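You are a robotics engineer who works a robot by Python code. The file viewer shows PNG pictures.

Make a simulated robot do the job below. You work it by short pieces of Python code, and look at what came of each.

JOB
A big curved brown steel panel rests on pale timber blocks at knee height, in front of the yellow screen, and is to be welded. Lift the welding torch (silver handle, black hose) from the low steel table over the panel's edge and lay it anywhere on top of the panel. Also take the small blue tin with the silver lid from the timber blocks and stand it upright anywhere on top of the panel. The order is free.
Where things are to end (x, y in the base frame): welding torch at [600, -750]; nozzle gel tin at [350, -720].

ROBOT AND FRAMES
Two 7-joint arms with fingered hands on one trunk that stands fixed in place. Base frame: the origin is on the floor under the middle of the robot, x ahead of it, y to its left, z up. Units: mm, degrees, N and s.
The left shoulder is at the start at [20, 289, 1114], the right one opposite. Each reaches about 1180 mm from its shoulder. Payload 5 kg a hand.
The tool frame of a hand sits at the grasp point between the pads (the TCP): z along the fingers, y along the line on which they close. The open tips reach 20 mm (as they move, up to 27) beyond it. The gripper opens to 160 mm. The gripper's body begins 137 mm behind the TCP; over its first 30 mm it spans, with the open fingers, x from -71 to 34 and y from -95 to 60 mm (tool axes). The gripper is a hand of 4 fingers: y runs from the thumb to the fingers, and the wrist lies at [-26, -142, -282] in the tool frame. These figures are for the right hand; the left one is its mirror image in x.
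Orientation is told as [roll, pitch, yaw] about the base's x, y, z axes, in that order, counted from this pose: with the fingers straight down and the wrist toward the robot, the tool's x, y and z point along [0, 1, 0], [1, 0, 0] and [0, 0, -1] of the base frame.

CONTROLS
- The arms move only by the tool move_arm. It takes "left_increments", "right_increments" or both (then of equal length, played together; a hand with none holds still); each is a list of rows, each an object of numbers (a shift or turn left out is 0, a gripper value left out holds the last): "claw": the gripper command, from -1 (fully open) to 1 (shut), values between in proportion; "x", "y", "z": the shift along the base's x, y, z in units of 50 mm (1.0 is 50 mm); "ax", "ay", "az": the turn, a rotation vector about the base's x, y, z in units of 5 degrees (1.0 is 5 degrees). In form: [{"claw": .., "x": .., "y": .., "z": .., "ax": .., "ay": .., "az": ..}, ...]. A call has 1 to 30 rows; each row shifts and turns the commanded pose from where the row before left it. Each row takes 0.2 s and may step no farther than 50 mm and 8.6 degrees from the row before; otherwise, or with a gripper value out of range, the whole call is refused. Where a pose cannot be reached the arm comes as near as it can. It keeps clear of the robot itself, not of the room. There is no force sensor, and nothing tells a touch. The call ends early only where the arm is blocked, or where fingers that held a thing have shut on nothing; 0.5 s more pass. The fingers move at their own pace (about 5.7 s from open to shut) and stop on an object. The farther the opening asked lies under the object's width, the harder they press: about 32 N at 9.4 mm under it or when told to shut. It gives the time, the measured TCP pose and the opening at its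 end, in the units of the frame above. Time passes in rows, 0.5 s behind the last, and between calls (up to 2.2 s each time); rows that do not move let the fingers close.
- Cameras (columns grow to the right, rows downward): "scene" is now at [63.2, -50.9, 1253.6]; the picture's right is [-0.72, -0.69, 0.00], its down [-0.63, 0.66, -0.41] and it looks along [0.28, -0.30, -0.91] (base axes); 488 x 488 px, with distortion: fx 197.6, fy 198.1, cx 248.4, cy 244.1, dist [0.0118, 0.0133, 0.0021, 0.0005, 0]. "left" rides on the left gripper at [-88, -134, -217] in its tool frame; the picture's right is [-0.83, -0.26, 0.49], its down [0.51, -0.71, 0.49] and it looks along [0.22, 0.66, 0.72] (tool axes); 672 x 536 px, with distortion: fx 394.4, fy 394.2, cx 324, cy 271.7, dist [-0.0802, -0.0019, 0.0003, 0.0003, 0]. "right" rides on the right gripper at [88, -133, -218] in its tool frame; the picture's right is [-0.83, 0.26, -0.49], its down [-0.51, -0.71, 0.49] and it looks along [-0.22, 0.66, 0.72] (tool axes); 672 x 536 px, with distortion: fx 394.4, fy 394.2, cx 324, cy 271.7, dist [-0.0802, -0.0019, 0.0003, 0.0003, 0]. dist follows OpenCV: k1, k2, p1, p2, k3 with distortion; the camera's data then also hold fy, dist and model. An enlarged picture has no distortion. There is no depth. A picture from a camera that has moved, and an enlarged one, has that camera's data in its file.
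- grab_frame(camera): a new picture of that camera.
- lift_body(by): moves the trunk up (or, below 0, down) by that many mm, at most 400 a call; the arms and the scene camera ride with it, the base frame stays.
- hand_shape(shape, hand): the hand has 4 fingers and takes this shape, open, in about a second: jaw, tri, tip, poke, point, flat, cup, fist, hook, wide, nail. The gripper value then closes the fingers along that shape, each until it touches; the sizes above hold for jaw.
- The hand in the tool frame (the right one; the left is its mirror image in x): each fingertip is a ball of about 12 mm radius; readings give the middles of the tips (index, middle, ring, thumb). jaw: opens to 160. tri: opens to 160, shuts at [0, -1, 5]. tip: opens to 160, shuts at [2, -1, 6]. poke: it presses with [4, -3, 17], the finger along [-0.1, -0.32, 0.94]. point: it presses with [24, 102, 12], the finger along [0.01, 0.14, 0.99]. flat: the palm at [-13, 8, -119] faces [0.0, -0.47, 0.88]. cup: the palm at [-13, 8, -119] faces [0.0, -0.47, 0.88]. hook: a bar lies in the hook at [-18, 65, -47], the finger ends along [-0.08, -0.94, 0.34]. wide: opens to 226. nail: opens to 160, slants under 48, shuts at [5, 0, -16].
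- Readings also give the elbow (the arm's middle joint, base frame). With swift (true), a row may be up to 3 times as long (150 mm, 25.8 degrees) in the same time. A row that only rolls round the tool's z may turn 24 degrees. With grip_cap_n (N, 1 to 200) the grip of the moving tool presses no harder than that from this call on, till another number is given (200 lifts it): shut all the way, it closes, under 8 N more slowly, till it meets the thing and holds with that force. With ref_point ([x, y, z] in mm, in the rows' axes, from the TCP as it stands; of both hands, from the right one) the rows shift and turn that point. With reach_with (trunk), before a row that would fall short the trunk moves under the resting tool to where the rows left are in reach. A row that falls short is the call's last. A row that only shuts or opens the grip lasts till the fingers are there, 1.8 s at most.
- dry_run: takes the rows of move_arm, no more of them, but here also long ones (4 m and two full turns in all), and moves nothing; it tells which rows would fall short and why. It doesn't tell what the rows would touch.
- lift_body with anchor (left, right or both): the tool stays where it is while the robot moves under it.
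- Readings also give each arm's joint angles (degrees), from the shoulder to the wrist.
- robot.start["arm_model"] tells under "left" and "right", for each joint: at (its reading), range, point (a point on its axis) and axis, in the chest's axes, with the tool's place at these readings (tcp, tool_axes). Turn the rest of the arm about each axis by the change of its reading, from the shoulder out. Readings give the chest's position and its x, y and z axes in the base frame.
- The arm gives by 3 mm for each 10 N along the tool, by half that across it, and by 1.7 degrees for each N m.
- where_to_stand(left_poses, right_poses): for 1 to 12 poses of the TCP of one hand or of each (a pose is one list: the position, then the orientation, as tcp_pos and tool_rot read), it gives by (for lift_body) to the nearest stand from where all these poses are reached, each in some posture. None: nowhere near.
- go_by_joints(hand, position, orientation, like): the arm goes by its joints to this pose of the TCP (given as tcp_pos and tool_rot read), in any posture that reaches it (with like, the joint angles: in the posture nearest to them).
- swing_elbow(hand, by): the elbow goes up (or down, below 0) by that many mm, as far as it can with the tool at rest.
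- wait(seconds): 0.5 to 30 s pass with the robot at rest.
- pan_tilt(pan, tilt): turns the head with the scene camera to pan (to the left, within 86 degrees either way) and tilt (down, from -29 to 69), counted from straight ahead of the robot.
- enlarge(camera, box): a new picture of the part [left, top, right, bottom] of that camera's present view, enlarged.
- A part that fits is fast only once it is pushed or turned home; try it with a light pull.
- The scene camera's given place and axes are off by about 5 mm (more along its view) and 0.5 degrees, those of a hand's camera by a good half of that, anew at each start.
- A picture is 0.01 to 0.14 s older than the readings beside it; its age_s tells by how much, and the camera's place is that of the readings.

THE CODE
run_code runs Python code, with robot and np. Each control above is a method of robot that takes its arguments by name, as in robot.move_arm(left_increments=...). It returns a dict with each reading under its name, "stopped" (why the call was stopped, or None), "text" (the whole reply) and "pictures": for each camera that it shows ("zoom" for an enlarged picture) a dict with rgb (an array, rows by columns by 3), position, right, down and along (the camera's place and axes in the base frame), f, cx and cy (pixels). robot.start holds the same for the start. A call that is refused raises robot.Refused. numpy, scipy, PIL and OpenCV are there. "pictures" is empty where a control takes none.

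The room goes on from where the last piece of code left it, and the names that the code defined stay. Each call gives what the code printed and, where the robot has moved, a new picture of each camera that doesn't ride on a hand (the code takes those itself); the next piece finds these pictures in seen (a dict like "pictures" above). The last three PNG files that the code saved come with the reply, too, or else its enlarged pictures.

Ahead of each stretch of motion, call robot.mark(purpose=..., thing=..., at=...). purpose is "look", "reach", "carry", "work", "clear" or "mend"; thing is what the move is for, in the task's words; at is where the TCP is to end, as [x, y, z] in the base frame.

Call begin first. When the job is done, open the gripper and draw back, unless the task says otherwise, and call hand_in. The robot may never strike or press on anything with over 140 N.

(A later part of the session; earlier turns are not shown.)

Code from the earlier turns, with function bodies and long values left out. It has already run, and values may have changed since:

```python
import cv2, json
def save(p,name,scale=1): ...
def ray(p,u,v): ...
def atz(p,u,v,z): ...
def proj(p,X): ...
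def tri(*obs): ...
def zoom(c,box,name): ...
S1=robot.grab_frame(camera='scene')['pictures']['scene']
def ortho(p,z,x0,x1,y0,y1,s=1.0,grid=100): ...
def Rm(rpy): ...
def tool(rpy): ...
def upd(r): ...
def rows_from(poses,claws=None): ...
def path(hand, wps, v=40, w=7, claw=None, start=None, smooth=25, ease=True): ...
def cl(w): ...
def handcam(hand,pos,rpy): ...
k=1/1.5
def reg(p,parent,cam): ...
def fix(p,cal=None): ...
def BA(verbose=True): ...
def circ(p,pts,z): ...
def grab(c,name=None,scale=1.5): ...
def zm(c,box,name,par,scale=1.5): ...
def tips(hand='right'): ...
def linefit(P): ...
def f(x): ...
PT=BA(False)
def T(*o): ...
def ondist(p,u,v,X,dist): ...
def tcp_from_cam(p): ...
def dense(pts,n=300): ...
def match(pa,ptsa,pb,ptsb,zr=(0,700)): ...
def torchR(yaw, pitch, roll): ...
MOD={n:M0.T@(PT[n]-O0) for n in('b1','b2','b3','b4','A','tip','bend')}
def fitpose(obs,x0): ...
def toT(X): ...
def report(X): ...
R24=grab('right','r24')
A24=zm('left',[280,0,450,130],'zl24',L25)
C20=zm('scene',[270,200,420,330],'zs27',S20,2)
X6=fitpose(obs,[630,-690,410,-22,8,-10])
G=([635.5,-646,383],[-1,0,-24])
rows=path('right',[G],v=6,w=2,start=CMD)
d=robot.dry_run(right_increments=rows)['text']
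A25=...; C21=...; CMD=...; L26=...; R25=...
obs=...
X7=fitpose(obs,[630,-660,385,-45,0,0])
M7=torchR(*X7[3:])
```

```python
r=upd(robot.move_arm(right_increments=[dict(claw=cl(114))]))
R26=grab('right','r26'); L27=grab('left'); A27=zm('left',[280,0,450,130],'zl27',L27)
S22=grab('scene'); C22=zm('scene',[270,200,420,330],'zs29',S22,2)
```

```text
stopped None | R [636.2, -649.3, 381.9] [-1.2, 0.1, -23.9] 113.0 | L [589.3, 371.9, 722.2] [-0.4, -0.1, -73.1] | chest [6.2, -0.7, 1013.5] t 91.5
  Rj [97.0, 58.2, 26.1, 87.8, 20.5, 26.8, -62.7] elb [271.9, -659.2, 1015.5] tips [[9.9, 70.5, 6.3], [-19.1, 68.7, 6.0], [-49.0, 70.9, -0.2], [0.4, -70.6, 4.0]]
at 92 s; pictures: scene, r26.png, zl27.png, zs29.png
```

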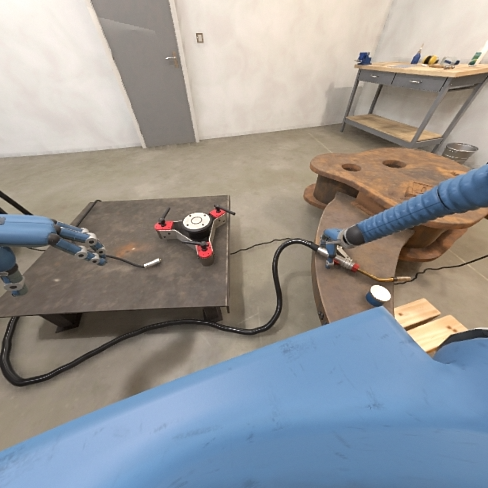

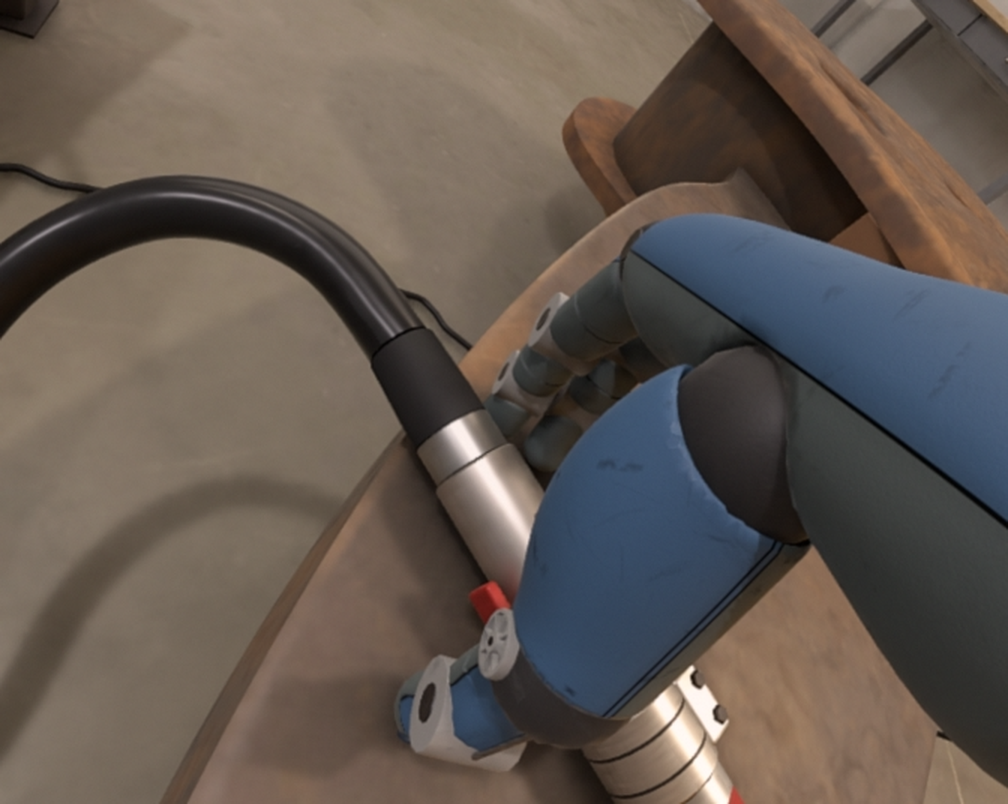

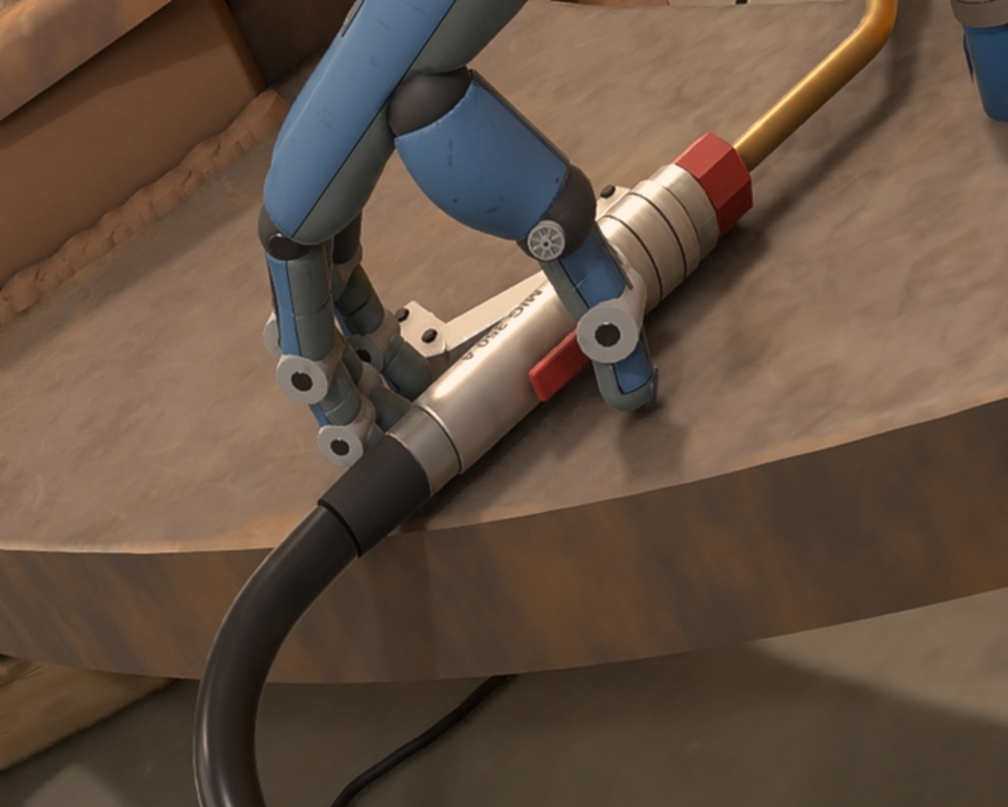

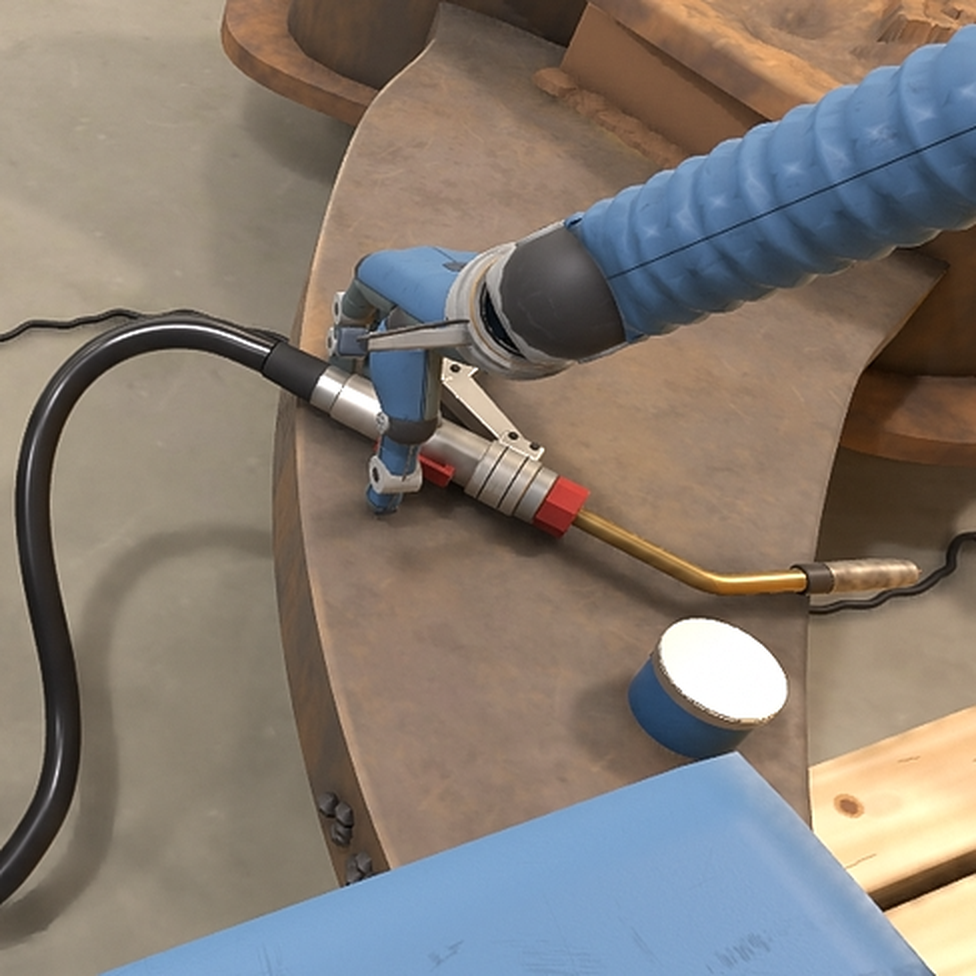

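```python
G=([600,-630,640],[0,0,-18])
robot.mark(purpose="clear",thing="welding torch",at=G[0])
rows=path('right',[([635.5,-646,460],[-1,0,-24]),G],v=32,w=3,start=CMD,smooth=20)
for row in rows[3:]: row['claw']=-1.0
r=upd(robot.move_arm(right_increments=rows)); CMD=G
S23=grab('scene'); C23=zm('scene',[270,200,420,330],'zs30',S23,2)
r=upd(robot.wait(seconds=3))
S24=grab('scene'); C24=zm('scene',[270,200,420,330],'zs31',S24,2)
L28=grab('left','l28')
C25=zm('scene',[130,195,280,345],'zs32',S24,2)
g=lambda p:cv2.cvtColor(p['rgb'],cv2.COLOR_RGB2GRAY)
pts=np.array([[280,252],[357,291],[410,288],[160,192],[360,312],[165,402]],'f4')
nx,st,_=cv2.calcOpticalFlowPyrLK(g(C23),g(C24),pts,None); print((nx-pts).round(2))
print('red dot now',atz(fix(C25),476/2,390/2,PT['rd1'][2]).round(),'start',PT['rd1'].round())
print('plug now',atz(fix(S24),152,262.5,313).round(),'start',atz(fix(S1),157.5,273.5,313).round())
```

```text
stopped None | R [602.1, -633.1, 637.9] [0.2, -0.1, -18.3] 159.8 | L [589.5, 371.7, 722.0] [-0.4, -0.1, -73.1] | chest [6.3, -2.0, 1013.1] t 94.1
  Rj [151.2, 51.7, -13.2, 110.6, 44.0, 19.1, -81.8] elb [179.1, -646.0, 1235.9] tips [[9.7, 90.5, 5.6], [-18.9, 91.9, 6.8], [-48.4, 93.6, 1.3], [0.5, -93.0, 3.2]]
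stopped None | R [601.4, -633.2, 639.1] [0.1, 0.0, -18.3] 159.8 | L [589.3, 371.9, 722.2] [-0.4, -0.1, -73.1] | chest [6.2, -2.0, 1013.2] t 97.1
  Rj [151.2, 51.4, -13.3, 110.6, 44.3, 18.9, -81.8] elb [180.8, -642.7, 1237.5] tips [[9.7, 90.5, 5.6], [-18.9, 91.9, 6.8], [-48.4, 93.6, 1.3], [0.5, -93.0, 3.2]]
[[ 0.07  0.06]
 [ 0.02  0.07]
 [ 0.05  0.07]
 [ 0.04  0.07]
 [-0.07  0.01]
 [ 0.04  0.05]]
red dot now [845. -16. 388.] start [845. -15. 388.]
plug now [950. 274. 313.] start [947. 274. 313.]
at 97 s; pictures: scene, zs31.png, l28.png, zs32.png
```

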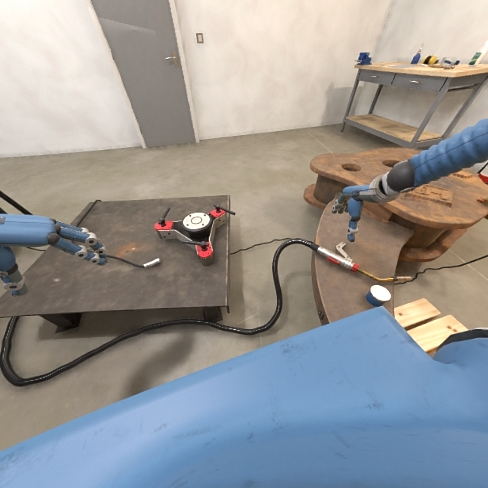

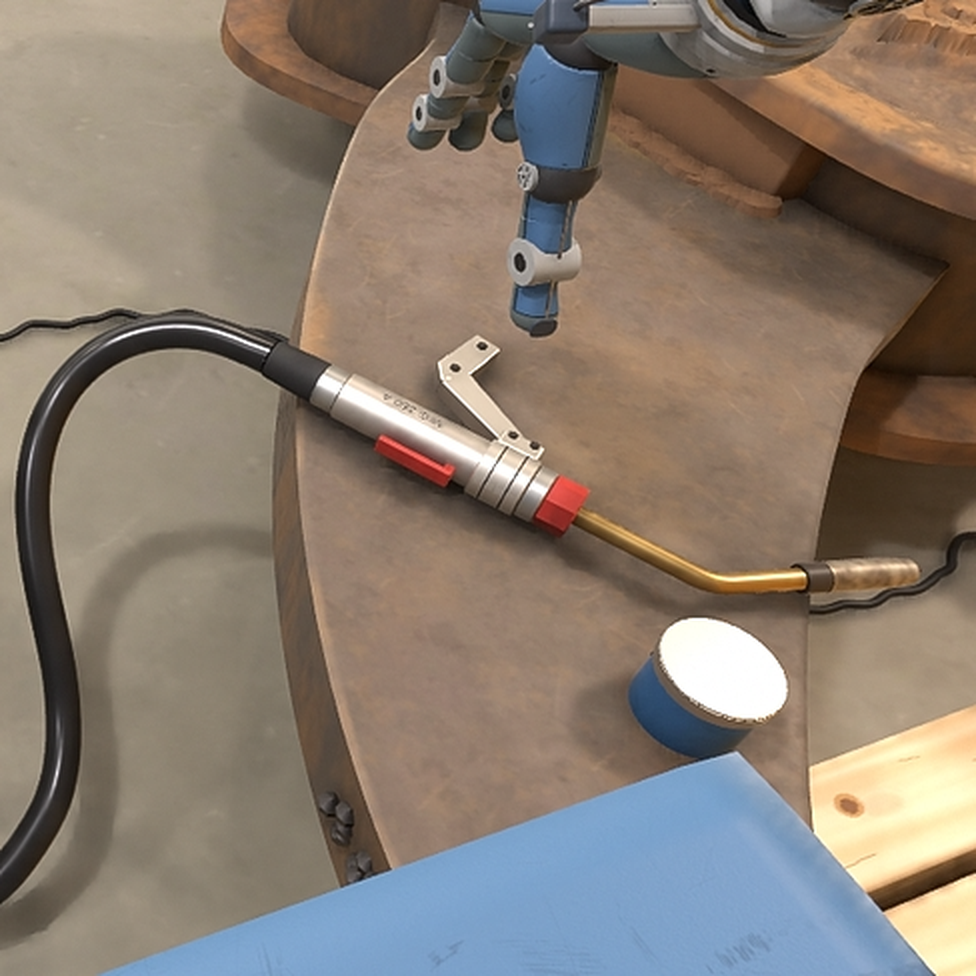

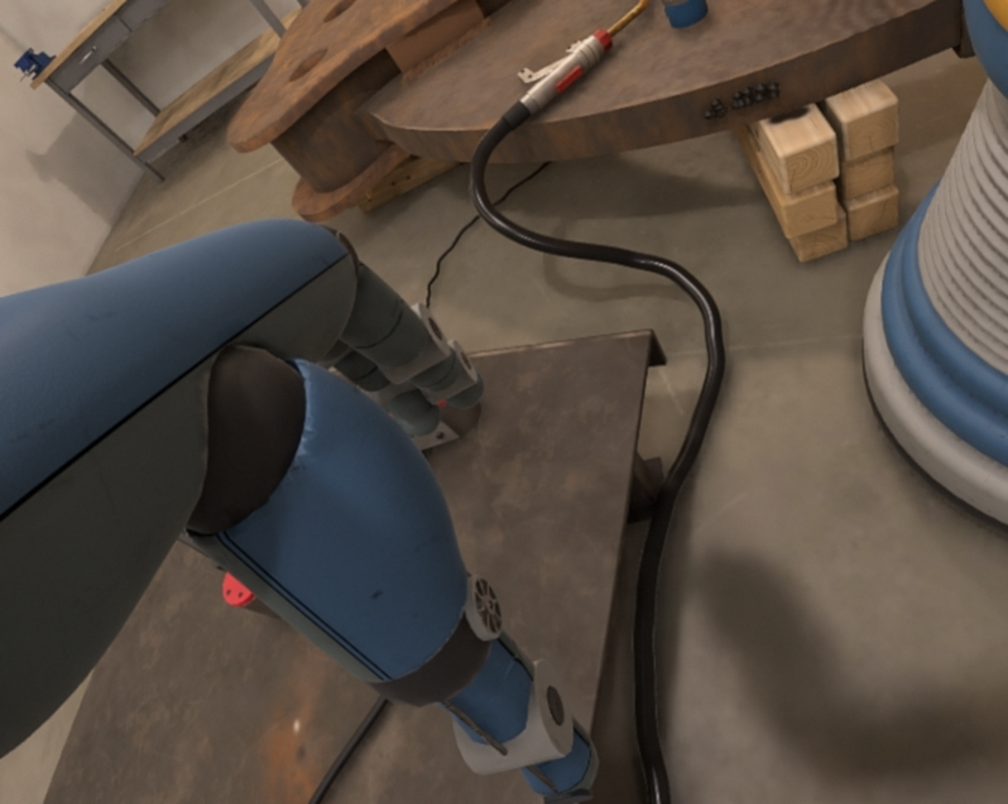

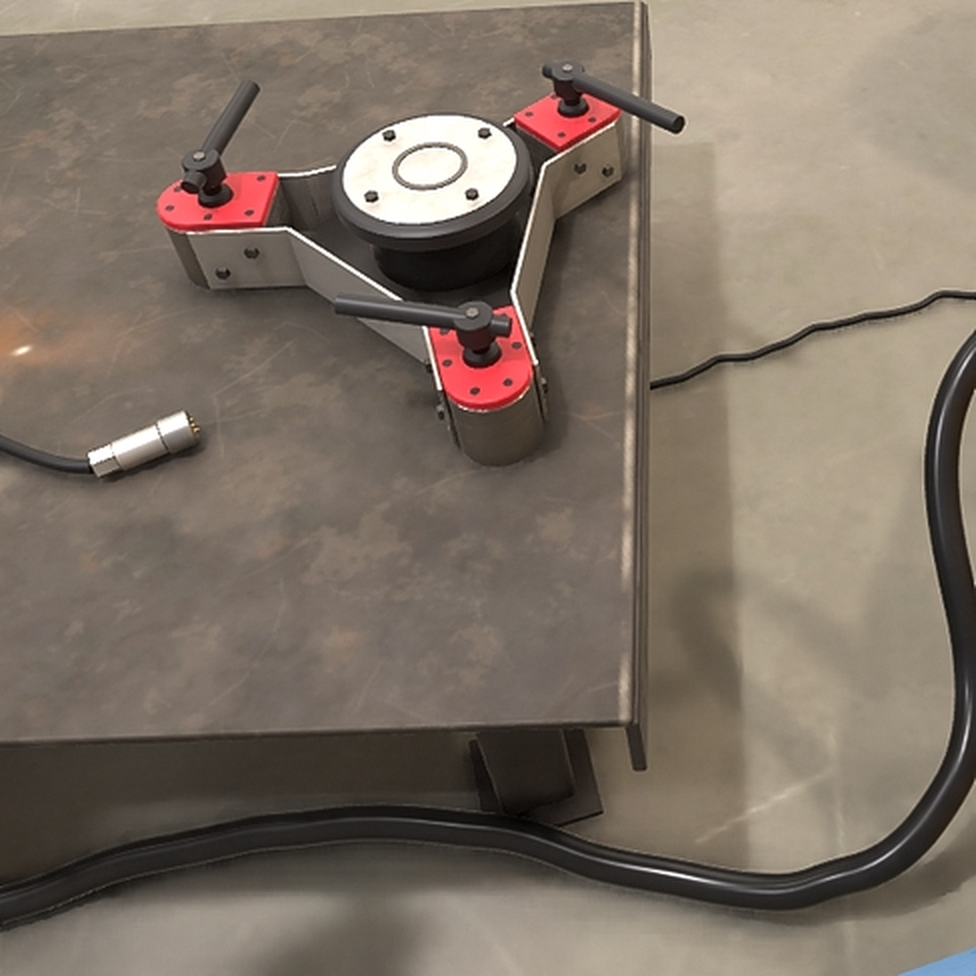

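Request:
hand_in()

```text
Handed in.
```

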